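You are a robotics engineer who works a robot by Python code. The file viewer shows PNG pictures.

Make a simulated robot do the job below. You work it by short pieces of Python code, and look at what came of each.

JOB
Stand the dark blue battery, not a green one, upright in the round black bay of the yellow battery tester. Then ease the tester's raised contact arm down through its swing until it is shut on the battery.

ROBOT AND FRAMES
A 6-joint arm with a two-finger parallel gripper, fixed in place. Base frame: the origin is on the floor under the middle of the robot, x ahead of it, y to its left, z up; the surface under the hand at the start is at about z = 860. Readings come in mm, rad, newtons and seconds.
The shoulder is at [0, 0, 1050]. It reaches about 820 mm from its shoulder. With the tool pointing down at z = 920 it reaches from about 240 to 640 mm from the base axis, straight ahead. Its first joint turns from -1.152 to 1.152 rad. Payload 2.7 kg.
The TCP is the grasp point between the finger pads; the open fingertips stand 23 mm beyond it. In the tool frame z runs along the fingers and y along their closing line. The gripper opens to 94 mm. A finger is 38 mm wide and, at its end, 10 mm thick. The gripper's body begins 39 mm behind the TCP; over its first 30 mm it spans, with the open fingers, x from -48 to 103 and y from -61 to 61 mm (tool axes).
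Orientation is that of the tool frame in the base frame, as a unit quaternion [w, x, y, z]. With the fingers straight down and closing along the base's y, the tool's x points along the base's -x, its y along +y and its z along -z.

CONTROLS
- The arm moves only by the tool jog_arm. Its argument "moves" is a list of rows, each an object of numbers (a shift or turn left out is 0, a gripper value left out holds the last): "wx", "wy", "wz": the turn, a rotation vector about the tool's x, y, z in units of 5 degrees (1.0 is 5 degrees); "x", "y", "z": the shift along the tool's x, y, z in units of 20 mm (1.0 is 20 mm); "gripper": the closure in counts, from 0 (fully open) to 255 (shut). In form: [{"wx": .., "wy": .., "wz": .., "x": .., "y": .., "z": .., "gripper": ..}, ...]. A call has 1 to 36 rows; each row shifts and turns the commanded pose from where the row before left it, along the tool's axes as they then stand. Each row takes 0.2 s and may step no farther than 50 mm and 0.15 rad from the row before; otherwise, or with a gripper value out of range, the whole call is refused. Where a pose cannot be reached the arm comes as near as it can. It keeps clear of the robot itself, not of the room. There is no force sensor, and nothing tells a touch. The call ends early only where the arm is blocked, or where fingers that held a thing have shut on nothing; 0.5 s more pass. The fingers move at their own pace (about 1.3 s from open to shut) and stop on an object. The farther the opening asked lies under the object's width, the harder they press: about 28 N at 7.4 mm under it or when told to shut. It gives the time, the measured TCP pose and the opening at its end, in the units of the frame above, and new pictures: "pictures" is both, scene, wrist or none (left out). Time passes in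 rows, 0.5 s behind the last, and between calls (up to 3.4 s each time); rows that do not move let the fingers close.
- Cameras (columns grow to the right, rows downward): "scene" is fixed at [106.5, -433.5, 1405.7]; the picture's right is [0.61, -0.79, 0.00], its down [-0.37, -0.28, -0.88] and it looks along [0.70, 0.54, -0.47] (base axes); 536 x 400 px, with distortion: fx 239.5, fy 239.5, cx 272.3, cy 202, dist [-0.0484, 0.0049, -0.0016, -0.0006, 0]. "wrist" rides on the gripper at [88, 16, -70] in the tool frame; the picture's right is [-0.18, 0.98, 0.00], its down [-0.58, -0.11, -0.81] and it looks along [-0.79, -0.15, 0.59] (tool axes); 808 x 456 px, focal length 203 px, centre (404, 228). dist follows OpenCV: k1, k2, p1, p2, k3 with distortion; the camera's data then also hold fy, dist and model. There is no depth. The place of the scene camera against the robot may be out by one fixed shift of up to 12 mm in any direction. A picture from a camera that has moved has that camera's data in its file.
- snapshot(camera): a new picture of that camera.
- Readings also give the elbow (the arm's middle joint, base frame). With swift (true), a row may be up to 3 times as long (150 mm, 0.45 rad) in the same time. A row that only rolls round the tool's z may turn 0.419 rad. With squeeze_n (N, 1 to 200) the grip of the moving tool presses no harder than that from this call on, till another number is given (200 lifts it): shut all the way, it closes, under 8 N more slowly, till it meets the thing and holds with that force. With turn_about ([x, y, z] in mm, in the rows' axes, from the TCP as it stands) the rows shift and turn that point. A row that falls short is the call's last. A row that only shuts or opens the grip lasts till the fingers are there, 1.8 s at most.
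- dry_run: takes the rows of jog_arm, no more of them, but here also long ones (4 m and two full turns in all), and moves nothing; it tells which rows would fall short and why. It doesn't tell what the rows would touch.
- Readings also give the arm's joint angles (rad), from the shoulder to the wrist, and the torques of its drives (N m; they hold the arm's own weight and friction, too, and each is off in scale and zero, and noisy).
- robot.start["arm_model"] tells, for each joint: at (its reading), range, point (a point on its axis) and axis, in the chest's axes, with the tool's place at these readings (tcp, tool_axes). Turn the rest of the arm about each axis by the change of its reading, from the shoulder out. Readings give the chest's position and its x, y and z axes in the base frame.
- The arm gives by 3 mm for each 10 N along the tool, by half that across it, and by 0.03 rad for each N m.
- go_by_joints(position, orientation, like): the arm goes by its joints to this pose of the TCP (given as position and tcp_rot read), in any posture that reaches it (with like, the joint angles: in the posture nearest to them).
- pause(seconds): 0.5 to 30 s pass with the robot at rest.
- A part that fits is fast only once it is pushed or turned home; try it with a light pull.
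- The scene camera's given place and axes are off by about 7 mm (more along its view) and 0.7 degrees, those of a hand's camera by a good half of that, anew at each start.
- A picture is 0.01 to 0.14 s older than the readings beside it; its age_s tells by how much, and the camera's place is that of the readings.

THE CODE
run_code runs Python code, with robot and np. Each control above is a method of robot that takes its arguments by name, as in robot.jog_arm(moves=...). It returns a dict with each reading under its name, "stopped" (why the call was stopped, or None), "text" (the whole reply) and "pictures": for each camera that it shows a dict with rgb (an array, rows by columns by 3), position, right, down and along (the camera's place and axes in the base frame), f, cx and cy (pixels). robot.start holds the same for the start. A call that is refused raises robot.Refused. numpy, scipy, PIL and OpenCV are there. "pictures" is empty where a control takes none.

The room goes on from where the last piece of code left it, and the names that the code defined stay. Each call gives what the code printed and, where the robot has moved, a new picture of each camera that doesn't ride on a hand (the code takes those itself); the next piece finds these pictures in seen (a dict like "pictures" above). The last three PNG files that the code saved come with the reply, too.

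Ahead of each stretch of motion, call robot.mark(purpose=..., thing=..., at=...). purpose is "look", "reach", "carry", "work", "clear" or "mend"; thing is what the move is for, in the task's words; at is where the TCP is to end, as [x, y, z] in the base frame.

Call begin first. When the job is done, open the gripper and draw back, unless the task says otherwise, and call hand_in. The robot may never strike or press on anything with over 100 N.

Request:
begin()

```text
The code runs in /workdir/runs/start0.
time: 0.0
position: [427.4, -203.0, 1121.0]
tcp_rot: [0.0, -0.001, 1.0, 0.0]
grip_width: 94.2
joint angles: [0.344, 0.405, 0.0, 1.375, 0.0, 1.36, -0.344]
joint torques: [0.73, -9.95, 0.7, -7.88, -0.87, 0.04, -0.11]
elbow: [144.9, -50.4, 1332.0]
chest position: [-0.2, -1.3, 1050.9]
chest axes: [[1.0, 0.0, 0.0], [0.0, 1.0, 0.0], [0.0, 0.0, 1.0]]
at 0 s; pictures: scene
```

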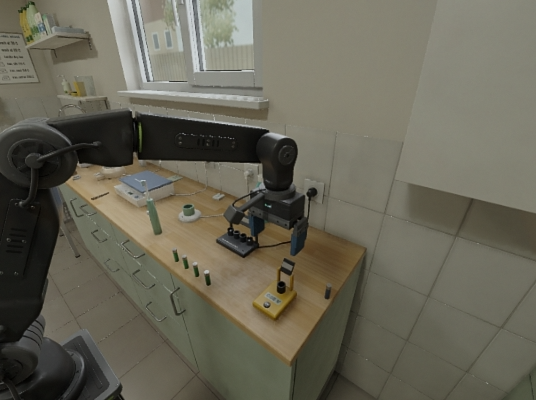

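```python
from PIL import Image
import cv2
print(robot.start.keys())
print(robot.start['arm_model'])
s=robot.snapshot(camera='scene'); w=robot.snapshot(camera='wrist')
print(s['text']); print(w['text'])
S=s['pictures']['scene']; W=w['pictures']['wrist']
print({k:v for k,v in S.items() if k!='rgb'}); print({k:v for k,v in W.items() if k!='rgb'})
Image.fromarray(S['rgb']).crop((150,190,390,370)).resize((1440,1080),Image.BICUBIC).save('s.png')
Image.fromarray(W['rgb']).resize((1616,912),Image.BICUBIC).save('w.png')
```

```text
dict_keys(['stopped', 'text', 'time', 'position', 'tcp_rot', 'grip_width', 'joint angles', 'joint torques', 'elbow', 'chest position', 'chest axes', 'pictures', 'arm_model'])
{'at': [0.34331, 0.40527, 0.0, 1.37602, 0.0, 1.36048, -0.34348], 'range': [[-1.11701, 1.11701], [-1.46608, 2.05949], [0.0, 0.0], [0.03491, 2.56563], [-2.86234, 2.86234], [-2.00713, 2.00713], [-3.00197, 3.00197]], 'point': [[0.0, 0.0, -117.0], [0.0, 0.0, 0.0], [35.6, -12.7, 88.2], [143.2, -51.2, 283.0], [243.1, -86.9, 289.2], [427.1, -204.3, 243.7], [427.1, -204.3, 178.7]], 'axis': [[0.0, 0.0, -1.0], [0.3366, 0.9416, 0.0], [0.0, 0.0, 0.0], [0.3366, 0.9416, 0.0], [0.9209, -0.3292, -0.2089], [0.3366, 0.9416, -0.0001], [-0.0001, 0.0, -1.0]], 'slides': [False, False, False, False, False, False, False], 'tcp': [427.1, -204.3, 71.7], 'tool_axes': [[-1.0, -0.0002, 0.0001], [-0.0002, 1.0, 0.0], [-0.0001, 0.0, -1.0]]}
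taken
taken
{'position': array([ 106.5, -433.5, 1405.7]), 'right': array([ 0.6095, -0.7928,  0.    ]), 'down': array([-0.3697, -0.2842, -0.8846]), 'along': array([ 0.7013,  0.5391, -0.4663]), 'f': 239.5, 'cx': 272.3, 'cy': 202.0, 'fy': 239.5, 'dist': array([-0.0484,  0.0049, -0.0016, -0.0006,  0.    ]), 'model': 'radial', 'age_s': 0.021}
{'position': array([ 338.4, -187.8, 1190.3]), 'right': array([ 1.833e-01,  9.830e-01, -2.000e-04]), 'down': array([ 0.5817, -0.1083,  0.8062]), 'along': array([ 0.7925, -0.1478, -0.5917]), 'f': 203.2, 'cx': 404.0, 'cy': 228.0, 'age_s': 0.03}
at 0 s; pictures: s.png, w.png
```

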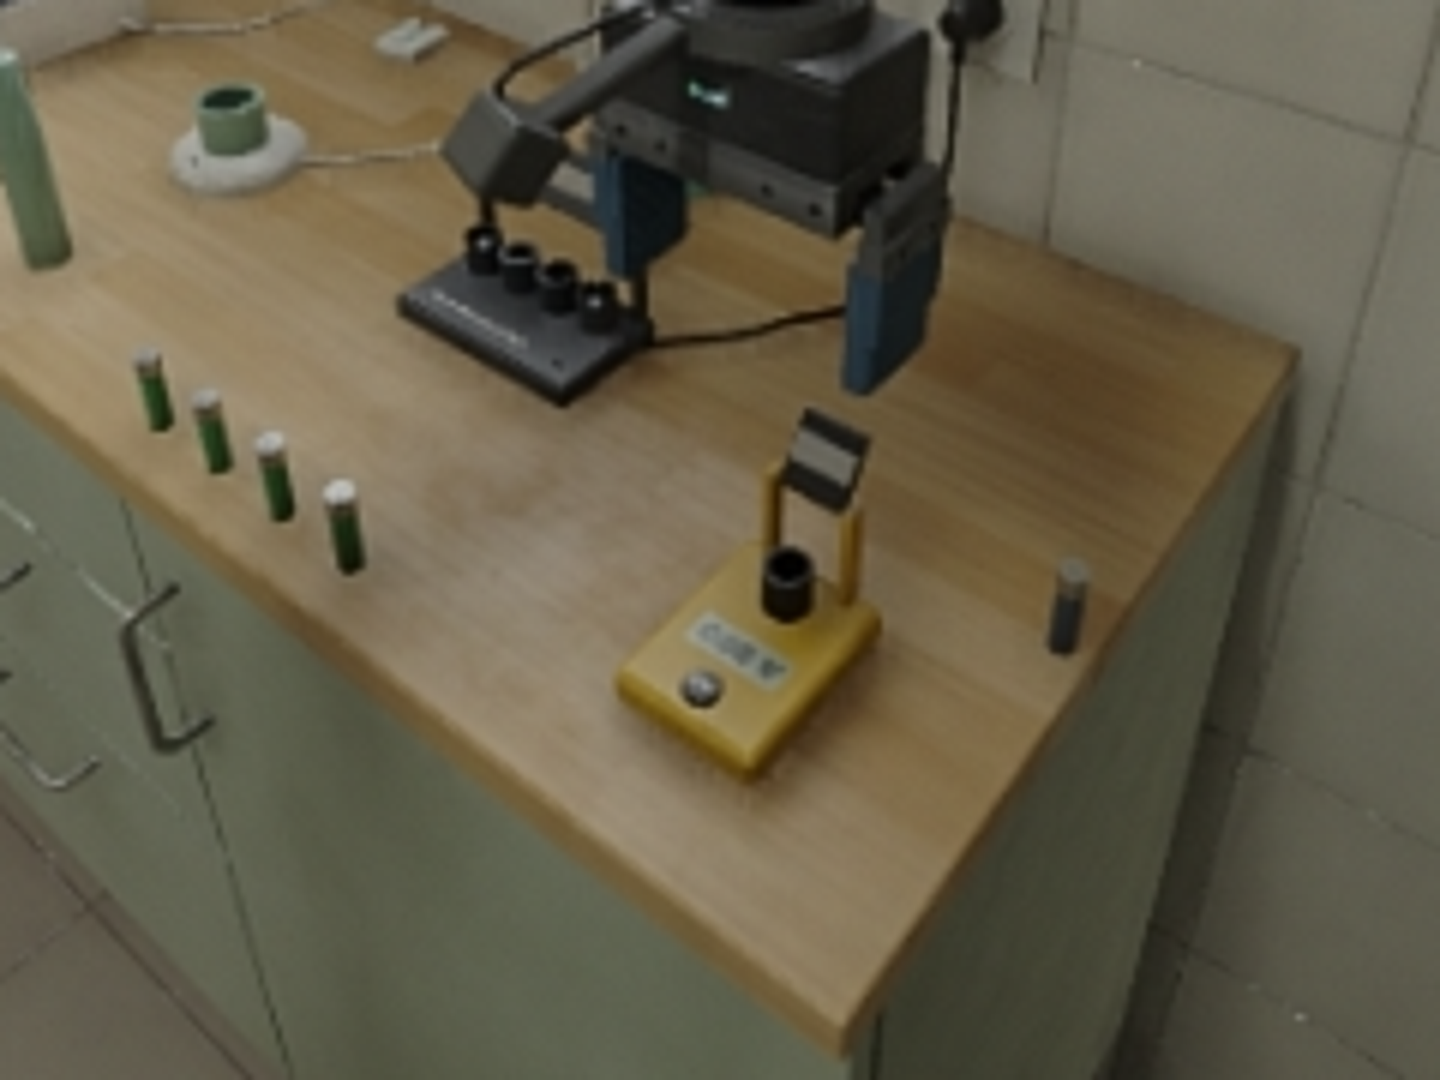

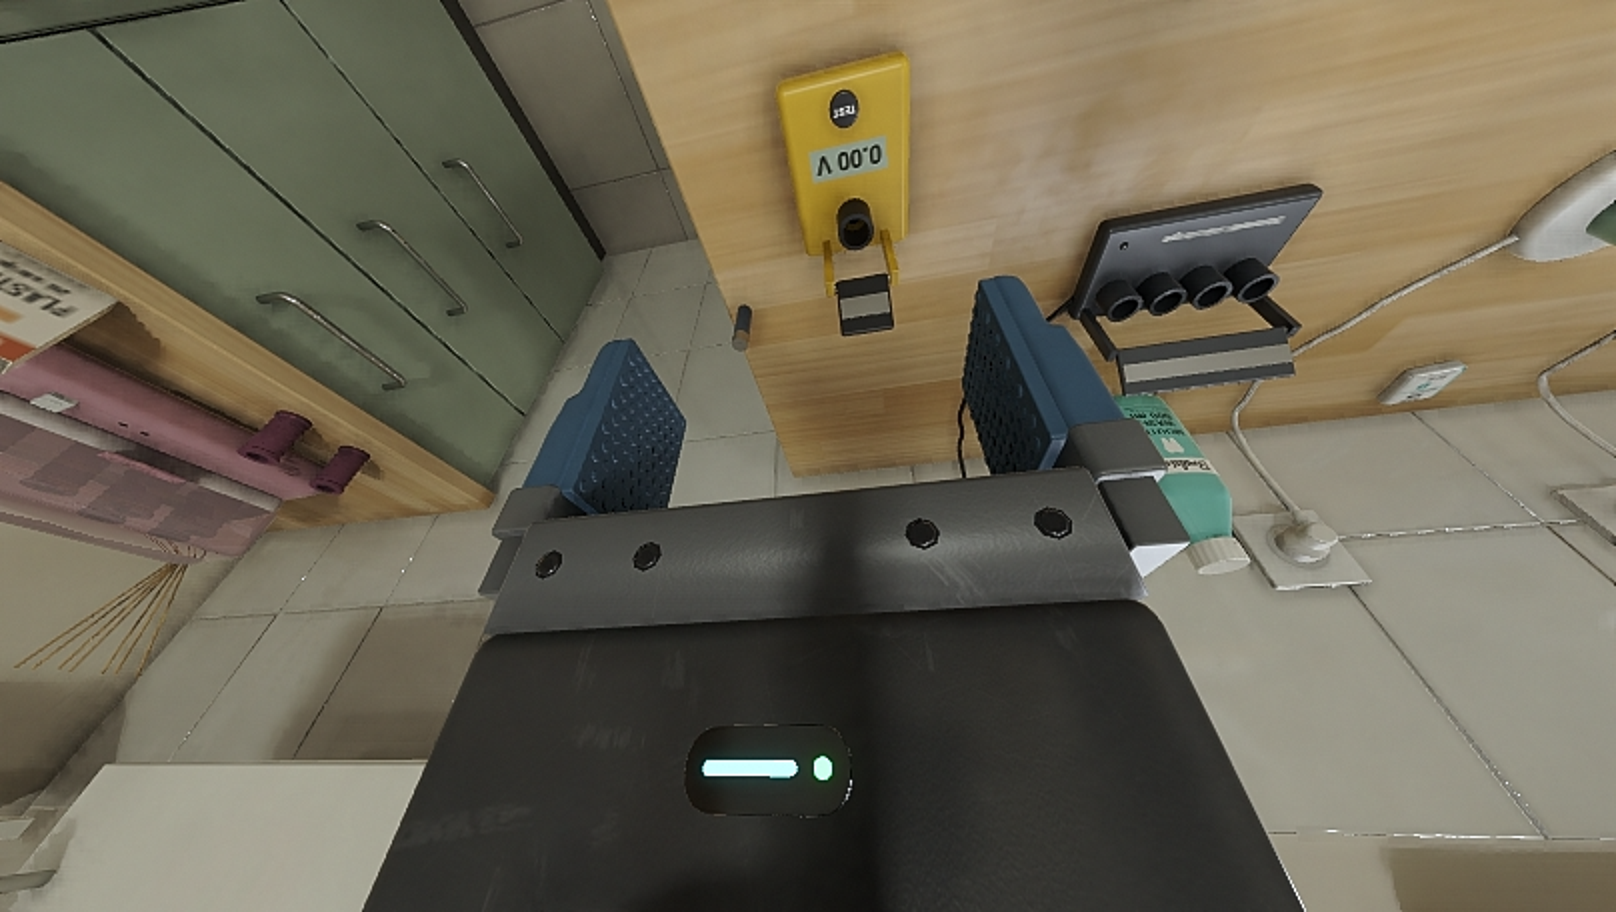

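```python
from PIL import ImageDraw
from scipy.spatial.transform import Rotation as Rot
def ray(C,u,v):
    if 'dist' in C:
        K=np.array([[C['f'],0,C['cx']],[0,C.get('fy',C['f']),C['cy']],[0,0,1]])
        p=cv2.undistortPoints(np.array([[[u,v]]],float),K,np.array(C['dist']))[0,0]
    else: p=[(u-C['cx'])/C['f'],(v-C['cy'])/C['f']]
    d=p[0]*C['right']+p[1]*C['down']+C['along']
    return np.array(C['position'],float),d/np.linalg.norm(d)
def onz(C,u,v,z):
    o,d=ray(C,u,v); return o+d*(z-o[2])/d[2]
def proj(C,P):
    q=np.array(P,float)-C['position']; x=q@C['right']/(q@C['along']); y=q@C['down']/(q@C['along'])
    if 'dist' in C:
        k1,k2,p1,p2,k3=C['dist']; r2=x*x+y*y; k=1+k1*r2+k2*r2*r2+k3*r2**3
        x,y=x*k+2*p1*x*y+p2*(r2+2*x*x), y*k+p1*(r2+2*y*y)+2*p2*x*y
    return np.array([C['cx']+C['f']*x,C['cy']+C.get('fy',C['f'])*y])
def tri(obs):
    A=np.zeros((3,3));b=np.zeros(3);R=[]
    for C,u,v in obs:
        o,d=ray(C,u,v);M=np.eye(3)-np.outer(d,d);A+=M;b+=M@o;R.append((o,M))
    p=np.linalg.solve(A,b); return p,[round(float(np.linalg.norm(M@(p-o))),1) for o,M in R]
def zoom(C,box,k,name,step=10,pts=None,gain=1.0):
    x0,y0,x1,y1=box
    im=np.clip(C['rgb'][y0:y1,x0:x1].astype(float)*gain,0,255).astype(np.uint8)
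    I=Image.fromarray(im).resize(((x1-x0)*k,(y1-y0)*k),Image.BICUBIC); D=ImageDraw.Draw(I)
    for x in range((x0//step+1)*step,x1,step):
        X=(x-x0+.5)*k; D.line([X,0,X,8],fill='red'); D.text((X+2,8),str(x),fill='red')
    for y in range((y0//step+1)*step,y1,step):
        Y=(y-y0+.5)*k; D.line([0,Y,8,Y],fill='red'); D.text((10,Y-5),str(y),fill='red')
    for x in range((x0//step+1)*step,x1,step):
        for y in range((y0//step+1)*step,y1,step):
            X=(x-x0+.5)*k;Y=(y-y0+.5)*k; D.ellipse([X-1,Y-1,X+1,Y+1],fill='red')
    if pts is not None:
        for p in pts:
            X=(p[0]-x0+.5)*k;Y=(p[1]-y0+.5)*k; D.ellipse([X-1.5,Y-1.5,X+1.5,Y+1.5],fill='cyan')
    I.save(name)
def avg(cam,n=8):
    L=[robot.snapshot(camera=cam)['pictures'][cam] for _ in range(n)]
    C=dict(L[0]); C['rgb']=np.mean([l['rgb'].astype(float) for l in L],0).round().astype(np.uint8); return C
S0=avg('scene');W0=avg('wrist')
zoom(S0,(245,245,345,325),14,'s.png',gain=1.4)
zoom(W0,(350,15,470,185),7,'w.png')
```

```text
at 0 s; pictures: s.png, w.png
```

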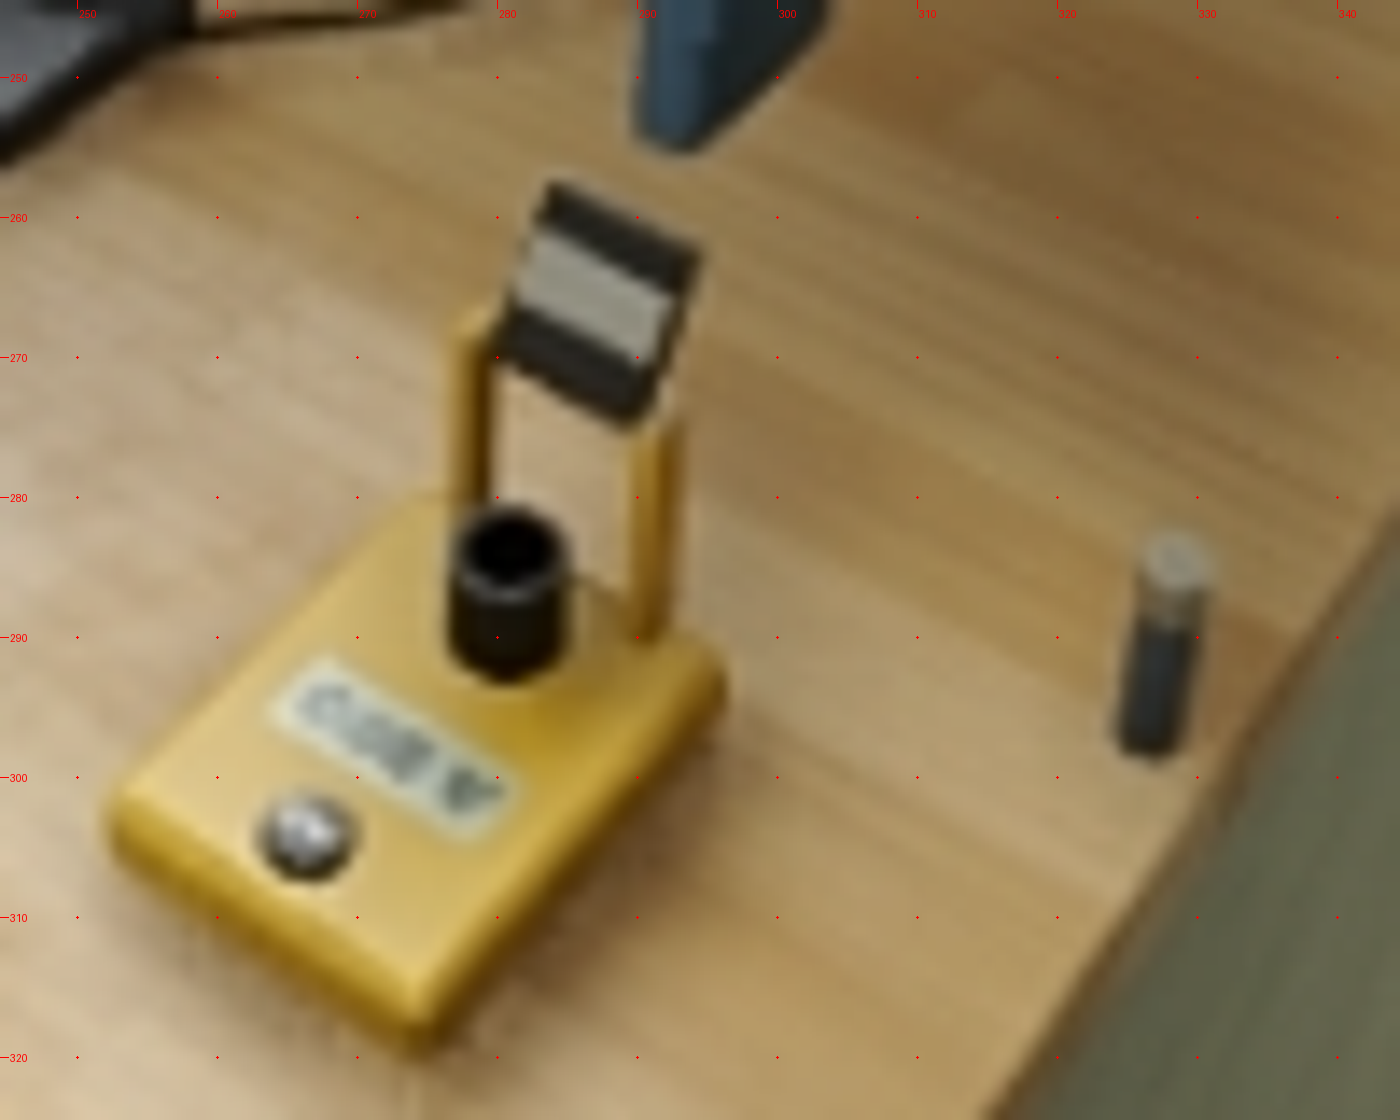

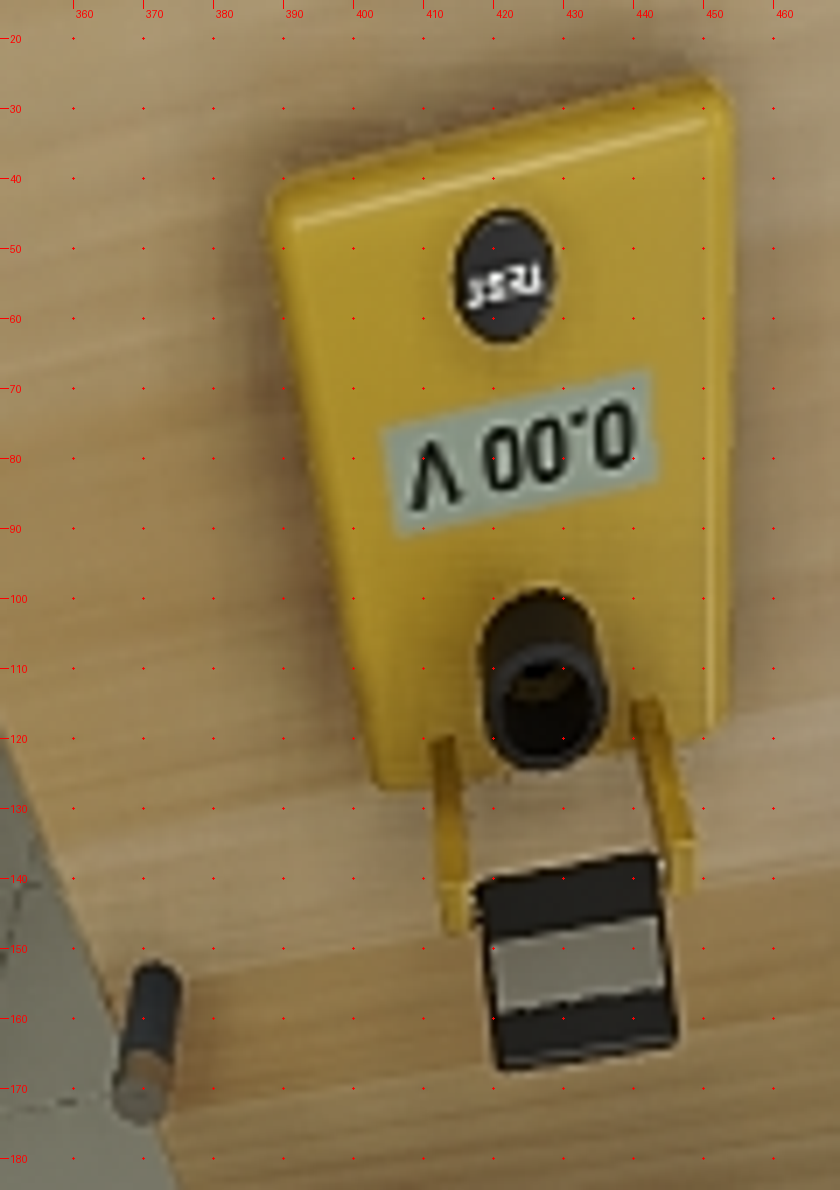

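```python
sp=lambda X,Y:(X/14-.5+245,Y/14-.5+245)
wp=lambda X,Y:(X/7-.5+350,Y/7-.5+15)
F={'baytop':((511,553),(545,705)),'battop':((1176,560),(139,1099)),'batbot':((1148,735),(157,985)),
'tipL':((552,180),(680,1043)),'tipR':((704,250),(497,1071)),
'd1':((325,655),(658,482)),'d2':((520,790),(397,537)),'d3':((467,843),(382,428)),'d4':((270,705),(651,369)),
'btn':((307,832),(505,283)),'postLtop':((475,325),(682,865)),'postRtop':((660,418),(455,906)),
'st1':((540,230),(664,987)),'st2':((676,297),(499,1012)),'st3':((650,365),(492,942)),'st4':((513,295),(657,916)),
'rootL':((487,358),(657,850)),'rootR':((630,433),(475,882)),'postRbot':((645,640),(442,742))}
for k,(a,b) in F.items():
    p,r=tri([(S0,*sp(*a)),(W0,*wp(*b))]); print(k,p.round(1),r)
print(onz(S0,*sp(1148,735),860),onz(W0,*wp(157,985),860))
zoom(S0,(215,180,325,265),12,'s.png',gain=1.8,pts=[proj(S0,[427.4+a,-203+b,1121-23]) for a in (-19,19) for b in (-57,-47,47,57)])
zoom(W0,(230,120,610,300),4,'w.png',step=20,pts=[proj(W0,[427.4+a,-203+b,1121-23]) for a in (-19,19) for b in (-57,-47,47,57)])
```

```text
baytop [ 460.8 -183.9  940.7] [4.6, 4.6]
battop [ 534.2 -280.   934.6] [6.5, 6.5]
batbot [ 533.9 -280.3  890.3] [5.6, 5.6]
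tipL [ 494.8 -167.5  994. ] [5.6, 5.6]
tipR [ 498.2 -198.1  990.6] [6.2, 6.2]
d1 [ 435.9 -162.   923.4] [3.1, 3.1]
d2 [ 438.1 -204.7  916.5] [2.7, 2.7]
d3 [ 422.  -204.5  918.4] [3.0, 3.0]
d4 [ 419.5 -162.8  926.3] [2.9, 2.9]
btn [ 406.  -182.8  921.4] [2.2, 2.2]
postLtop [ 474.7 -165.   973.7] [5.0, 5.0]
postRtop [ 478.8 -202.4  969.1] [5.6, 5.6]
st1 [ 487.7 -169.6  988.4] [5.7, 5.7]
st2 [ 491.  -196.9  984.3] [6.2, 6.2]
st3 [ 483.4 -196.9  974.6] [5.8, 5.8]
st4 [ 479.8 -169.6  979.3] [5.2, 5.2]
rootL [ 474.4 -168.3  968. ] [4.7, 4.7]
rootR [ 476.2 -198.4  965.8] [4.9, 4.9]
postRbot [ 475.8 -203.3  917.2] [5.4, 5.4]
[ 566.3874613  -271.91080734  860.        ] [ 546.68567685 -286.89816184  860.        ]
at 0 s; pictures: s.png, w.png
```

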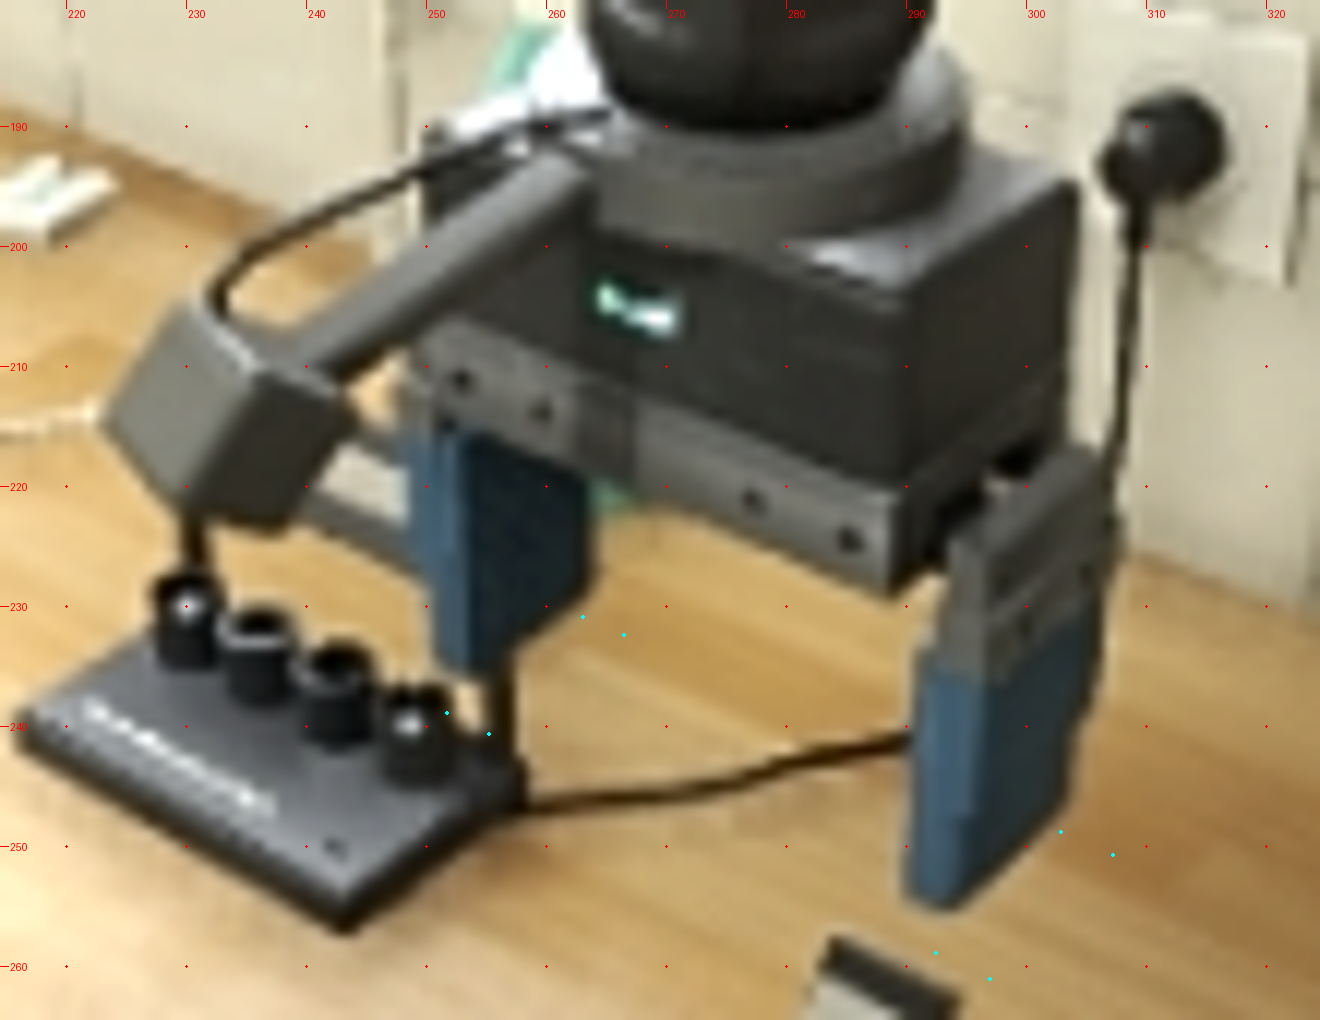

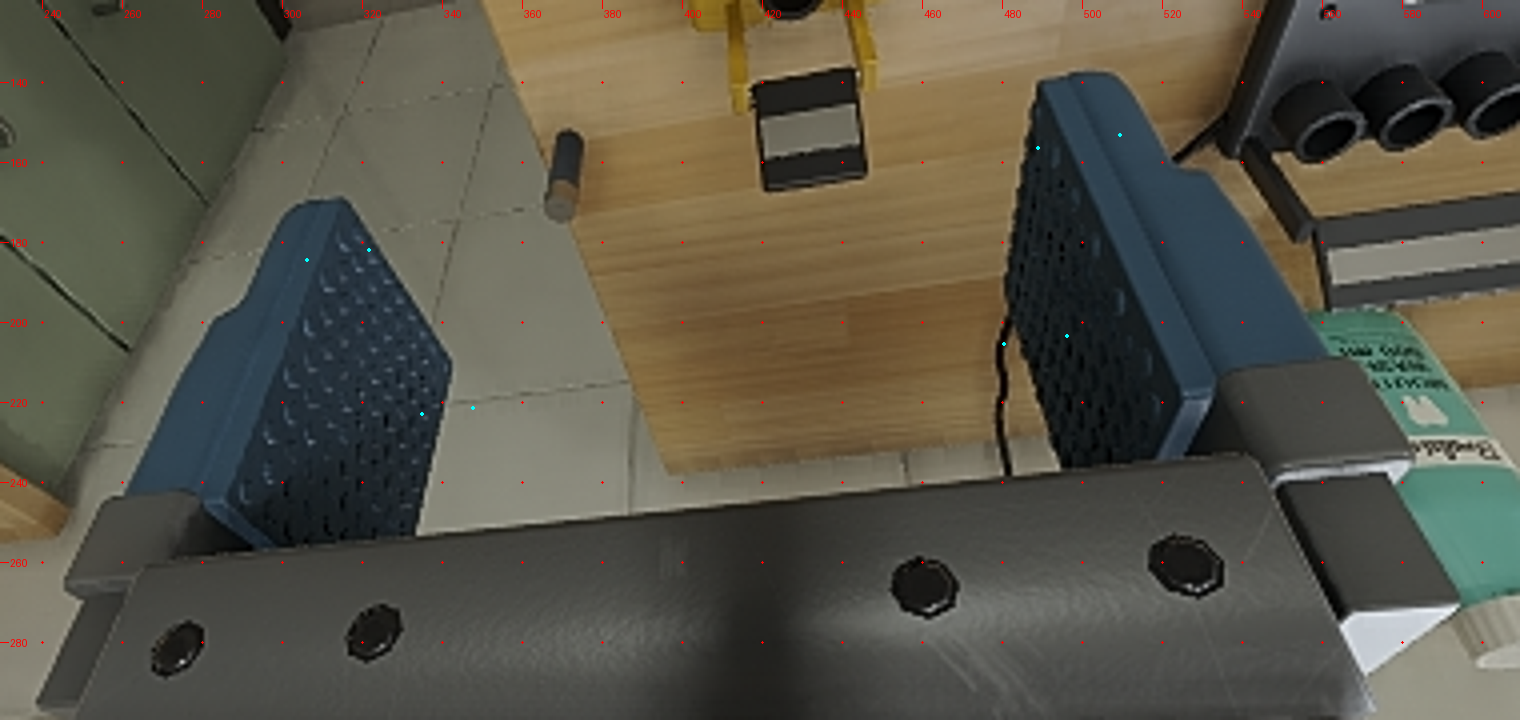

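```python
zoom(W0,(255,155,365,300),8,'a.png',gain=1.8)
zoom(W0,(445,125,555,280),8,'b.png',gain=1.8)
zoom(W0,(520,70,808,230),5,'c.png',gain=1.2,step=20)
```

```text
at 0 s; pictures: a.png, b.png, c.png
```

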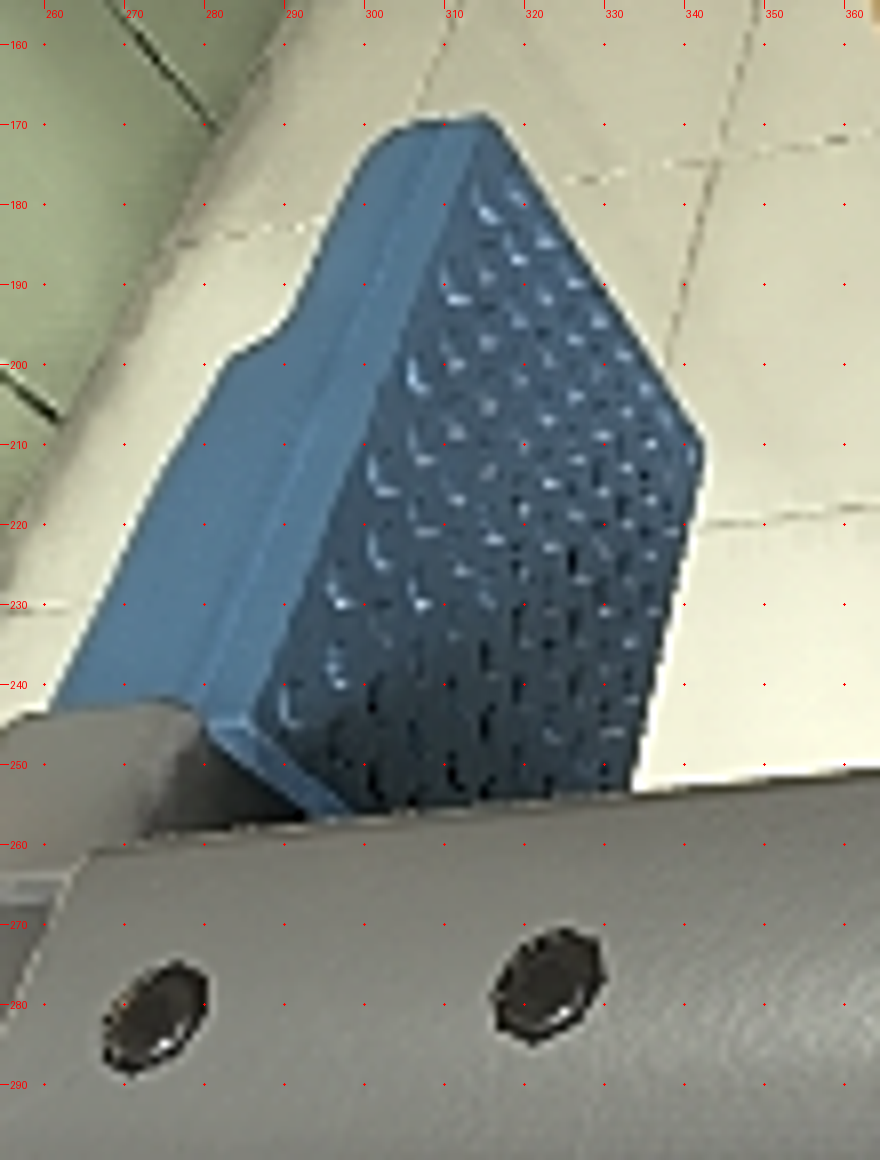

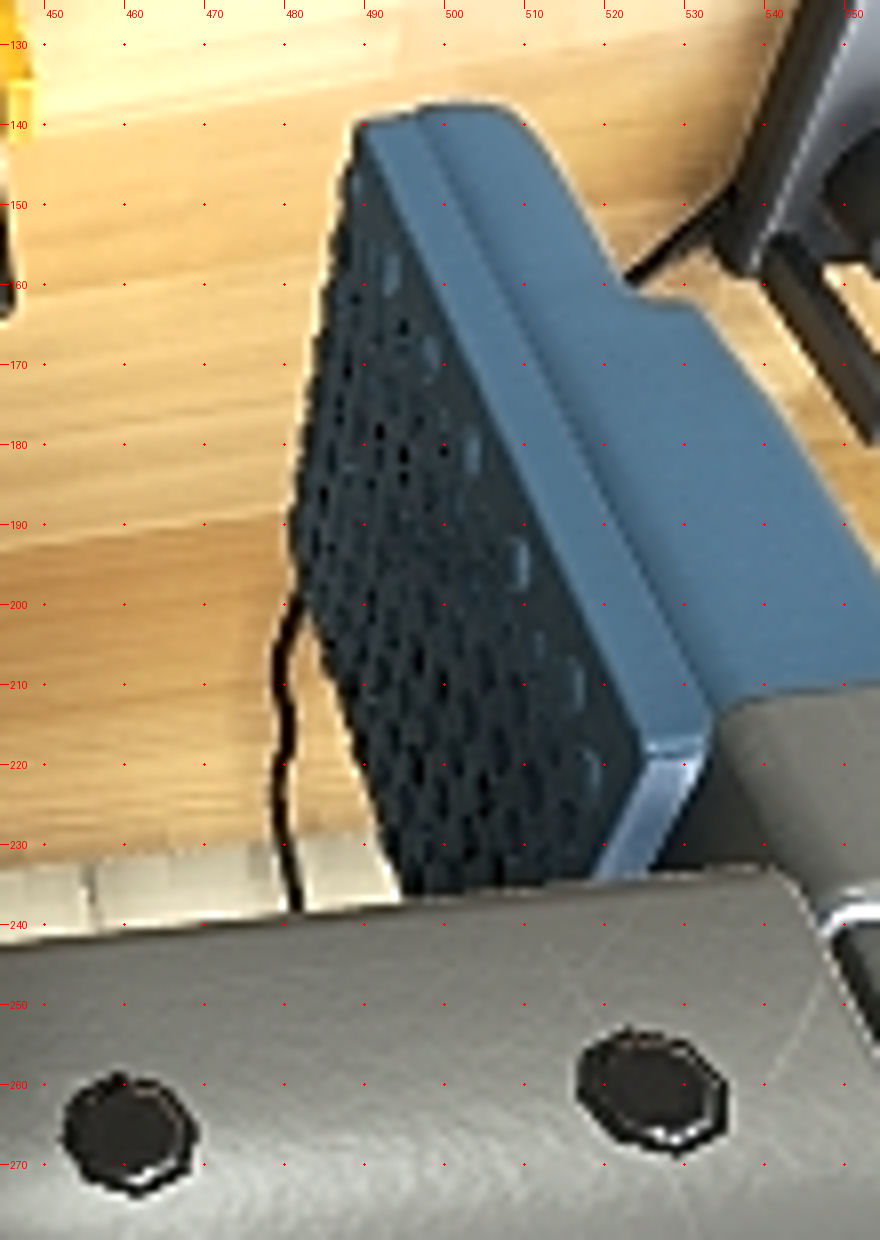

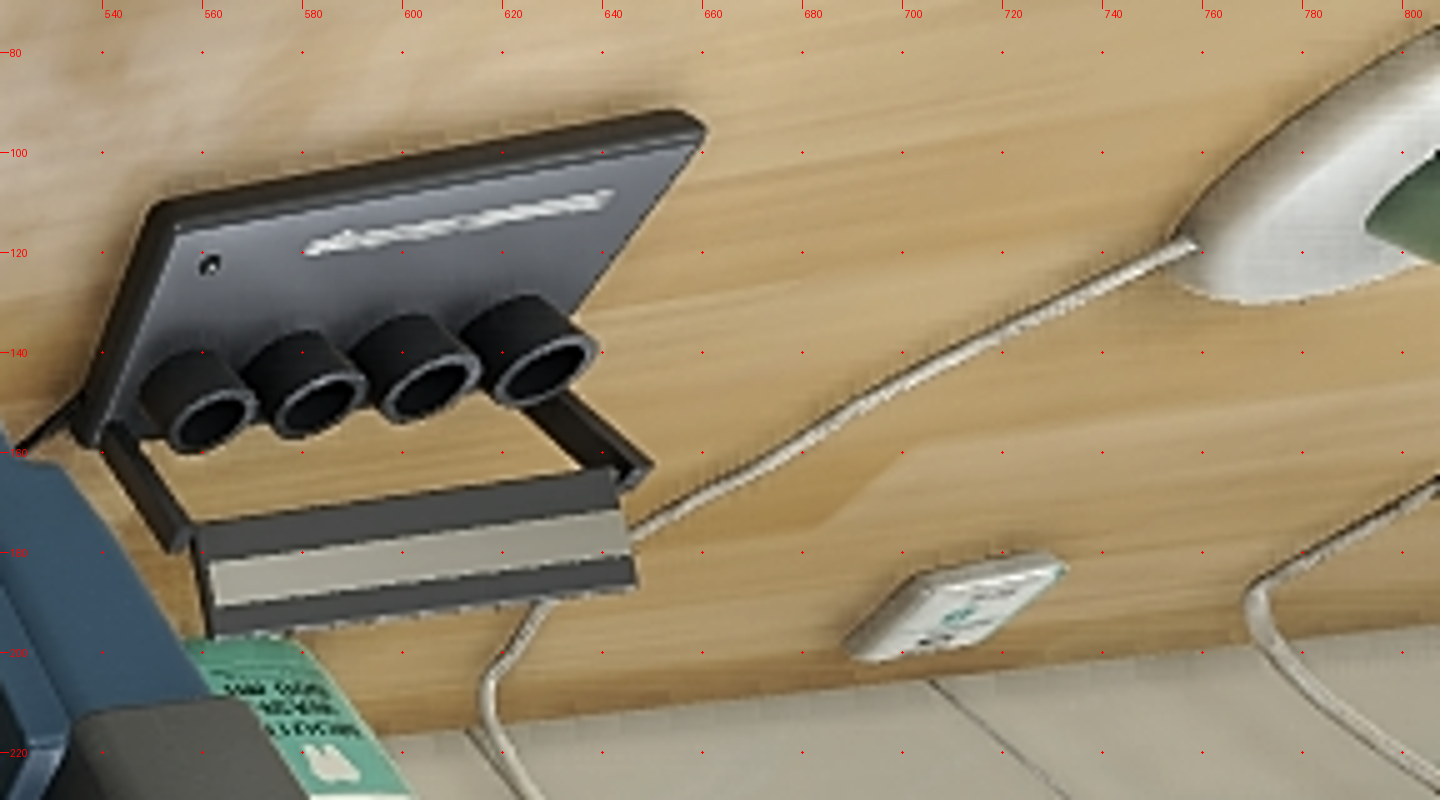

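```python
from scipy.optimize import least_squares
def qR(q): return Rot.from_quat([q[1],q[2],q[3],q[0]]).as_matrix()
p0=np.array(robot.start['position'],float); R0=qR(robot.start['tcp_rot'])
print(robot.start['position'],robot.start['tcp_rot'])
camT=R0.T@(W0['position']-p0); camR=R0.T@np.c_[W0['right'],W0['down'],W0['along']]
print(camT,camR)
def wcam(dx):
    Rr=Rot.from_rotvec(dx[3:6]).as_matrix()@camR
    return dict(position=camT+dx[:3],right=Rr[:,0],down=Rr[:,1],along=Rr[:,2],f=W0['f'],cx=W0['cx']-.5,cy=W0['cy']-.5)
def fing_res(dx,g):
    C=wcam(dx); hw,zt,zr,yy,sx,sz,a,b=g; r=[]
    for P,uv in [((hw,-yy,zt),(315,168.3)),((-hw,-yy,zt),(343,210.3)),((hw,-yy,zr),(285.5,244.7)),((hw,yy,zt),(489,139.5)),((-hw,yy,zt),(480.5,195)),((hw,yy,zr),(524.8,218.5)),
       ((sx,-b,sz),(274,281.7)),((sx,-a,sz),(323,277.8)),((sx,a,sz),(460.7,266.4)),((sx,b,sz),(526,261))]:
        r+=list((proj(C,P)-uv)/0.6)
    r+=[(hw-19)/1,(zt-23)/0.7,(yy-47.3)/0.4]
    return r
def f(x): return np.r_[fing_res(x[:6],x[6:]),x[:3]/4,x[3:6]/0.007]
sol=least_squares(f,np.r_[np.zeros(6),19,23,-23,47.1,30,-45,25,45],x_scale='jac')
print(sol.x.round(4),sol.fun.round(1))
```

```text
[427.4, -203.0, 1121.0] [0.0, -0.001, 1.0, 0.0]
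[ 88.96942203  15.37796942 -69.3       ] [[-1.85265631e-01 -5.81482237e-01 -7.92202815e-01]
 [ 9.82631434e-01 -1.09463182e-01 -1.49384703e-01]
 [ 2.00000000e-04 -8.06200000e-01  5.91700000e-01]]
[-6.39150e+00 -3.29600e-01 -2.91140e+00 -2.90000e-03 -5.40000e-03
 -3.80000e-03  1.91282e+01  2.30892e+01 -2.73595e+01  4.73456e+01
  2.59714e+01 -4.67219e+01  2.16236e+01  3.93440e+01] [ 0.4  0.1  0.5  1.9 -0.5 -0.3  0.2  0.4 -0.7 -1.9  0.1  0.1 -0.1 -0.4
  0.  -0.4  0.1  0.2 -0.   0.5  0.1  0.1  0.1 -1.6 -0.1 -0.7 -0.4 -0.8
 -0.5]
at 0 s; pictures: none, as the robot has not moved
```

```python
def scam(ds,base=S0):
    Rr=Rot.from_rotvec(ds[3:6]).as_matrix(); C=dict(base)
    C['position']=base['position']+ds[:3]
    for k in ('right','down','along'): C[k]=Rr@base[k]
    C['cx']=base['cx']-.5;C['cy']=base['cy']-.5
    return C
def wworld(Wp,dx):
    Rc=np.c_[Wp['right'],Wp['down'],Wp['along']]; Rt=Rc@camR.T; pt=Wp['position']-Rt@camT
    C=wcam(dx); D=dict(C); D['position']=pt+Rt@C['position']
    for k in ('right','down','along'): D[k]=Rt@C[k]
    if 'rgb' in Wp: D['rgb']=Wp['rgb']
    return D
OB={k:(sp(*a),wp(*b)) for k,(a,b) in F.items()}
OB['led']=((242.4,250.1),(561.5,122.3))
OB['cb2']=((242.5,235.3),(583,149.3)); OB['cb3']=((236.2,232.2),(605.5,146))
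OB['corner']=((366.2,247.6),(396,237.5))
names=list(OB)
def f2(x):
    dx=x[:6];g=x[6:14];ds=x[14:20];P=dict(zip(names,x[20:].reshape(-1,3)))
    Cs=scam(ds);Cw=wworld(W0,dx); r=fing_res(dx,g)
    r+=list(dx[:3]/4)+list(dx[3:]/.007)+list(ds[:3]/8)+list(ds[3:]/.01)
    hw,zt,zr,yy,sx,sz,a,b=g
    for Pt,uv in [((sx,-b,sz),(285.4,224.4)),((sx,-a,sz),(277.3,221.2)),((sx,a,sz),(259.7,213.8)),((sx,b,sz),(253,211.1))]:
        r+=list((proj(Cs,p0+R0@Pt)-uv)/0.4)
    for k in names:
        s=1.2 if k in('rootL','rootR','postRbot','postLtop','postRtop') else .5
        r+=list((proj(Cs,P[k])-OB[k][0])/s)+list((proj(Cw,P[k])-OB[k][1])/s)
    r+=[(P['d1'][2]-P[k][2])/.3 for k in('d2','d3','d4')]+[(P['tipL'][2]-P['tipR'][2])/.3,(P['st1'][2]-P['st2'][2])/.3,(P['st3'][2]-P['st4'][2])/.3]
    r+=list((P['battop']-P['batbot'])[:2]/.3)+[(P['corner'][2]-P['batbot'][2])/1,(P['batbot'][2]-860)/8]
    return np.array(r)
x0=np.r_[sol.x,np.zeros(6),np.concatenate([tri([(S0,*OB[k][0]),(W0,*OB[k][1])])[0] for k in names])]
s2=least_squares(f2,x0,x_scale='jac')
np.set_printoptions(suppress=True,linewidth=160)
print(s2.x[:20].round(4)); print(s2.fun.round(1))
for k,p in zip(names,s2.x[20:].reshape(-1,3)): print(k,p.round(1))
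DX=s2.x[:6];DS=s2.x[14:20]
```

```text
[ -6.6015  -0.4629  -2.6592  -0.0036  -0.0054  -0.004   19.0774  23.1128 -27.2083  47.2244  26.1913 -46.6536  21.4453  39.0356  -3.6987  -9.539   -0.0162
  -0.0053   0.0018   0.0068]
[ 0.5  0.2  0.6  2.  -0.3 -0.2  0.3  0.3 -0.6 -1.9  0.3 -0.  -0.2 -0.3  0.  -0.4 -0.   0.2 -0.2  0.4  0.1  0.2 -0.2 -1.7 -0.1 -0.7 -0.5 -0.8 -0.6 -0.5 -1.2
 -0.  -0.5  0.2  0.7 -0.1  0.3  0.5  0.1 -0.2 -0.  -0.4 -0.4 -0.4  0.3 -0.1  0.2  0.3  0.4  0.2  0.3  0.1 -0.4 -0.1 -0.5  0.2 -0.5 -0.1 -0.2  0.1  0.2  0.1
  0.  -0.3 -0.3 -0.2  0.   1.  -1.1  0.  -0.6  0.4 -0.   0.1 -0.1 -0.3  0.9  0.2  0.3  0.4 -0.1  0.1 -0.1 -0.   0.  -0.   0.  -0.1  0.1 -0.   0.1 -0.1  0.
 -0.   0.  -0.3  0.4 -0.   0.3 -0.4  0.3 -0.1  0.2  0.1  0.   0.  -0.   0.1 -0.1  0.  -0.   0.1 -0.1  0.  -0.1 -0.3  0.2 -0.1  0.2  0.4 -0.   0.1 -0.1 -0.3
  0.  -0.1  0.1 -0.5 -0.1 -0.1  0.  -0.2  0.3 -0.   0.3  0.1 -0.  -0.1 -0.  -0.  -0.  -0.1  0.  -0.   0.5]
baytop [ 483.3 -179.2  906. ]
battop [ 555.7 -284.5  911.6]
batbot [ 555.7 -284.6  864.1]
tipL [ 520.9 -161.2  965.8]
tipR [ 521.2 -196.   965.8]
d1 [ 456.9 -154.3  884.8]
d2 [ 456.7 -203.6  884.8]
d3 [ 439.3 -203.3  884.8]
d4 [ 439.5 -154.9  884.9]
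btn [ 422.4 -179.1  886.1]
postLtop [ 501.1 -157.2  939.3]
postRtop [ 500.6 -200.5  941.2]
st1 [ 513.7 -163.1  958.1]
st2 [ 513.7 -194.4  958.1]
st3 [ 505.9 -194.3  946.9]
st4 [ 505.9 -162.9  946.9]
rootL [ 500.4 -161.2  933.8]
rootR [ 498.6 -196.2  937.1]
postRbot [ 498.1 -201.   883.3]
led [540.7  20.5 884.5]
cb2 [579.1  57.3 906.8]
cb3 [580.8  90.7 904.7]
corner [ 836.6 -299.1  864.1]
at 0 s; pictures: none, as the robot has not moved
```

```python
Rdown=np.array([[-1.,0,0],[0,1,0],[0,0,-1]])
cmdP=p0.copy(); cmdR=Rdown.copy(); LOG=[]
def mkrows(path):
    P,R=cmdP.copy(),cmdR.copy(); rows=[]
    for p,Rn,g in path:
        d=R.T@(np.array(p,float)-P)/20; w=np.degrees(Rot.from_matrix(R.T@Rn).as_rotvec())/5
        row=dict(x=float(d[0]),y=float(d[1]),z=float(d[2]),wx=float(w[0]),wy=float(w[1]),wz=float(w[2]))
        if g is not None: row['gripper']=float(round(g))
        rows.append(row); P,R=np.array(p,float),Rn
    return rows,P,R
def go(path,**kw):
    global cmdP,cmdR
    rows,P,R=mkrows(path); r=robot.jog_arm(moves=rows,**kw); cmdP,cmdR=P,R
    LOG.append((P.copy(),R.copy(),r)); print(r['text']); print('cmd',P.round(1),'err',(np.array(r['position'])-P).round(1)); return r
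def bez(pts,n):
    pts=[np.array(p,float) for p in pts]; T=np.linspace(0,1,400); C=[]
    for t in T:
        q=pts
        while len(q)>1: q=[a+(b-a)*t for a,b in zip(q,q[1:])]
        C.append(q[0])
    return resample(np.array(C),n)
def resample(C,n):
    s=np.r_[0,np.cumsum(np.linalg.norm(np.diff(C,axis=0),axis=1))]
    t=np.arange(1,n+1)/n; u=(0.75*(3*t*t-2*t**3)+0.25*t)*s[-1]
    return np.c_[[np.interp(u,s,C[:,i]) for i in range(3)]].T
tgt=np.array([545.7,-284.5,962])
pp=bez([cmdP,[535,-277,1040],tgt],11)
path=[(p,Rdown,130*min(1,(i+1)/9)) for i,p in enumerate(pp)]
print(robot.dry_run(moves=mkrows(path+[([545.7,-284.5,915],Rdown,None)])[0])['text'])
robot.mark(purpose='reach',thing='dark blue battery',at=[545.7,-284.5,915])
r=go(path)
W1=avg('wrist');S1=avg('scene')
Image.fromarray(W1['rgb']).resize((1616,912),Image.BICUBIC).save('w.png')
print({k:v for k,v in W1.items() if k!='rgb'})
```

```text
every row is in reach
time: 2.6
position: [545.8, -286.2, 963.6]
tcp_rot: [-0.001, -0.001, 1.0, 0.001]
grip_width: 46.7
joint angles: [0.405, 1.08, 0.0, 0.707, 0.002, 1.356, -0.407]
joint torques: [0.7, -15.27, 0.52, -7.48, -0.85, -0.12, -0.12]
elbow: [270.3, -117.1, 1177.9]
joints allow a turn about the tool's z of: [3.316, -2.618]
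chest position: [-0.2, -1.3, 1050.9]
chest axes: [[1.0, 0.0, 0.0], [0.0, 1.0, 0.0], [0.0, 0.0, 1.0]]
cmd [ 545.7 -284.5  962. ] err [ 0.1 -1.7  1.6]
{'position': array([ 457. , -269.2, 1031.6]), 'right': array([0.1824, 0.9833, 0.0014]), 'down': array([ 0.5806, -0.1088,  0.8069]), 'along': array([ 0.7935, -0.1463, -0.5907]), 'f': 203.2, 'cx': 404.0, 'cy': 228.0, 'age_s': 0.042}
at 3 s; pictures: scene, w.png
```

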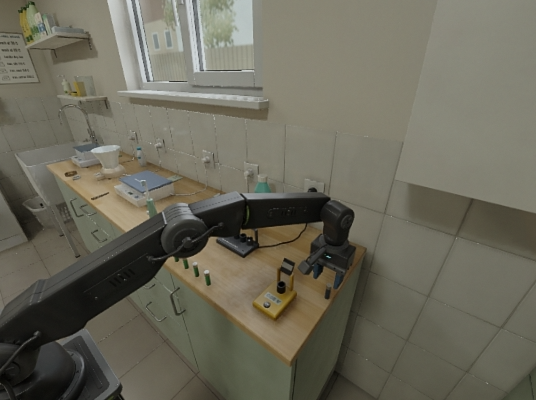

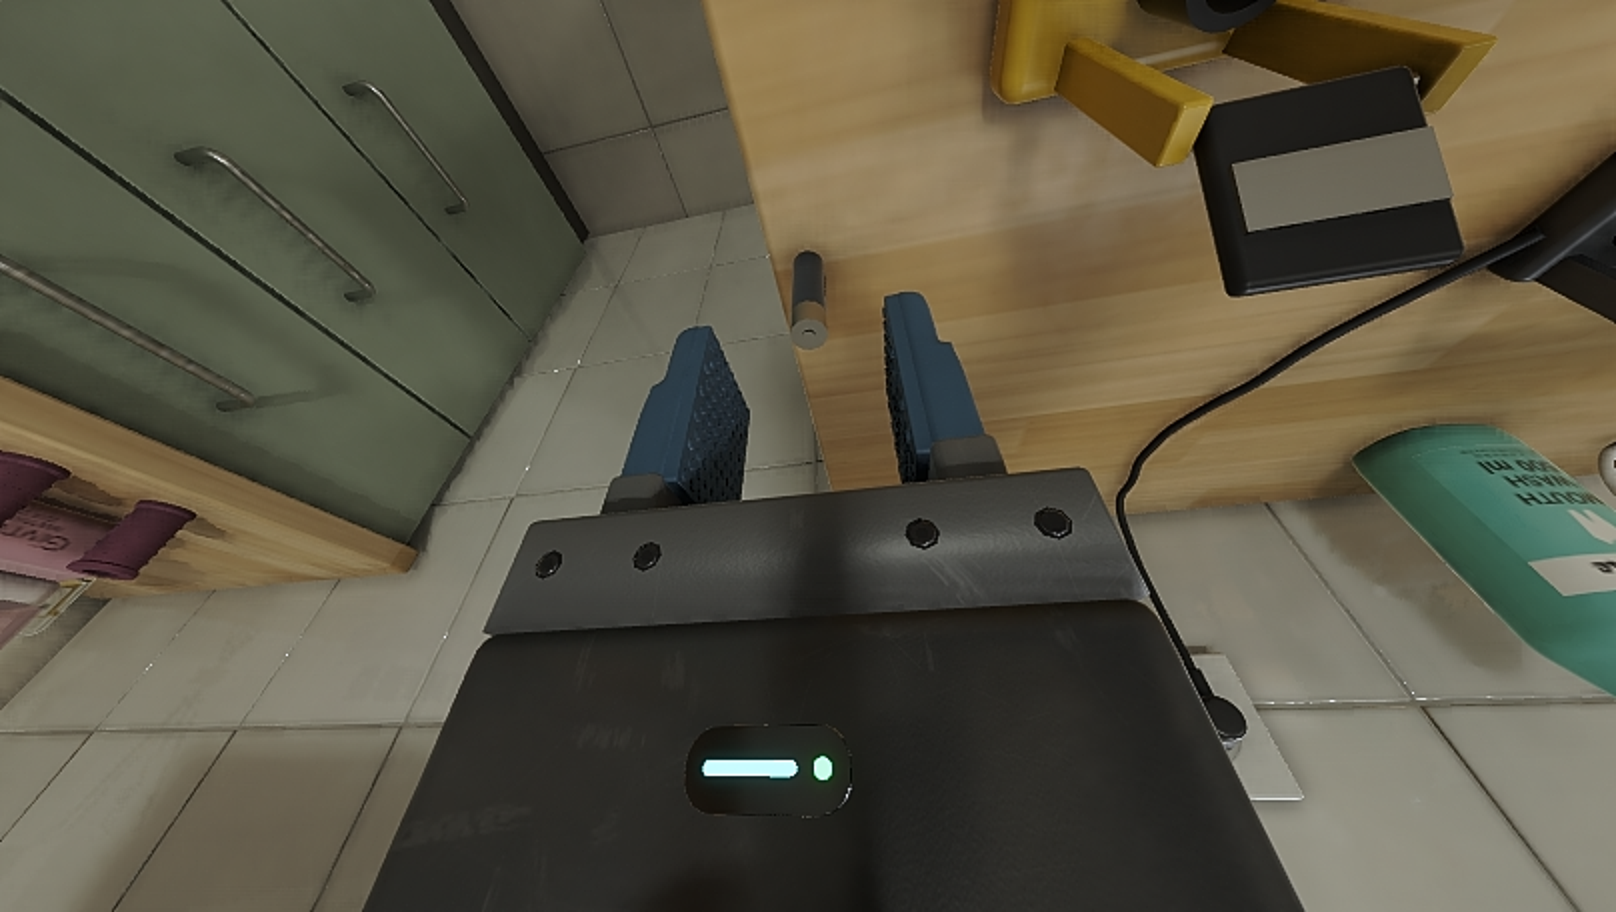

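```python
zoom(W1,(330,110,480,250),8,'a.png',gain=1.5)
zoom(W1,(490,0,760,160),6,'b.png',gain=1.5)
zoom(S1,(295,225,365,310),14,'c.png',gain=1.7)
```

```text
at 3 s; pictures: a.png, b.png, c.png
```

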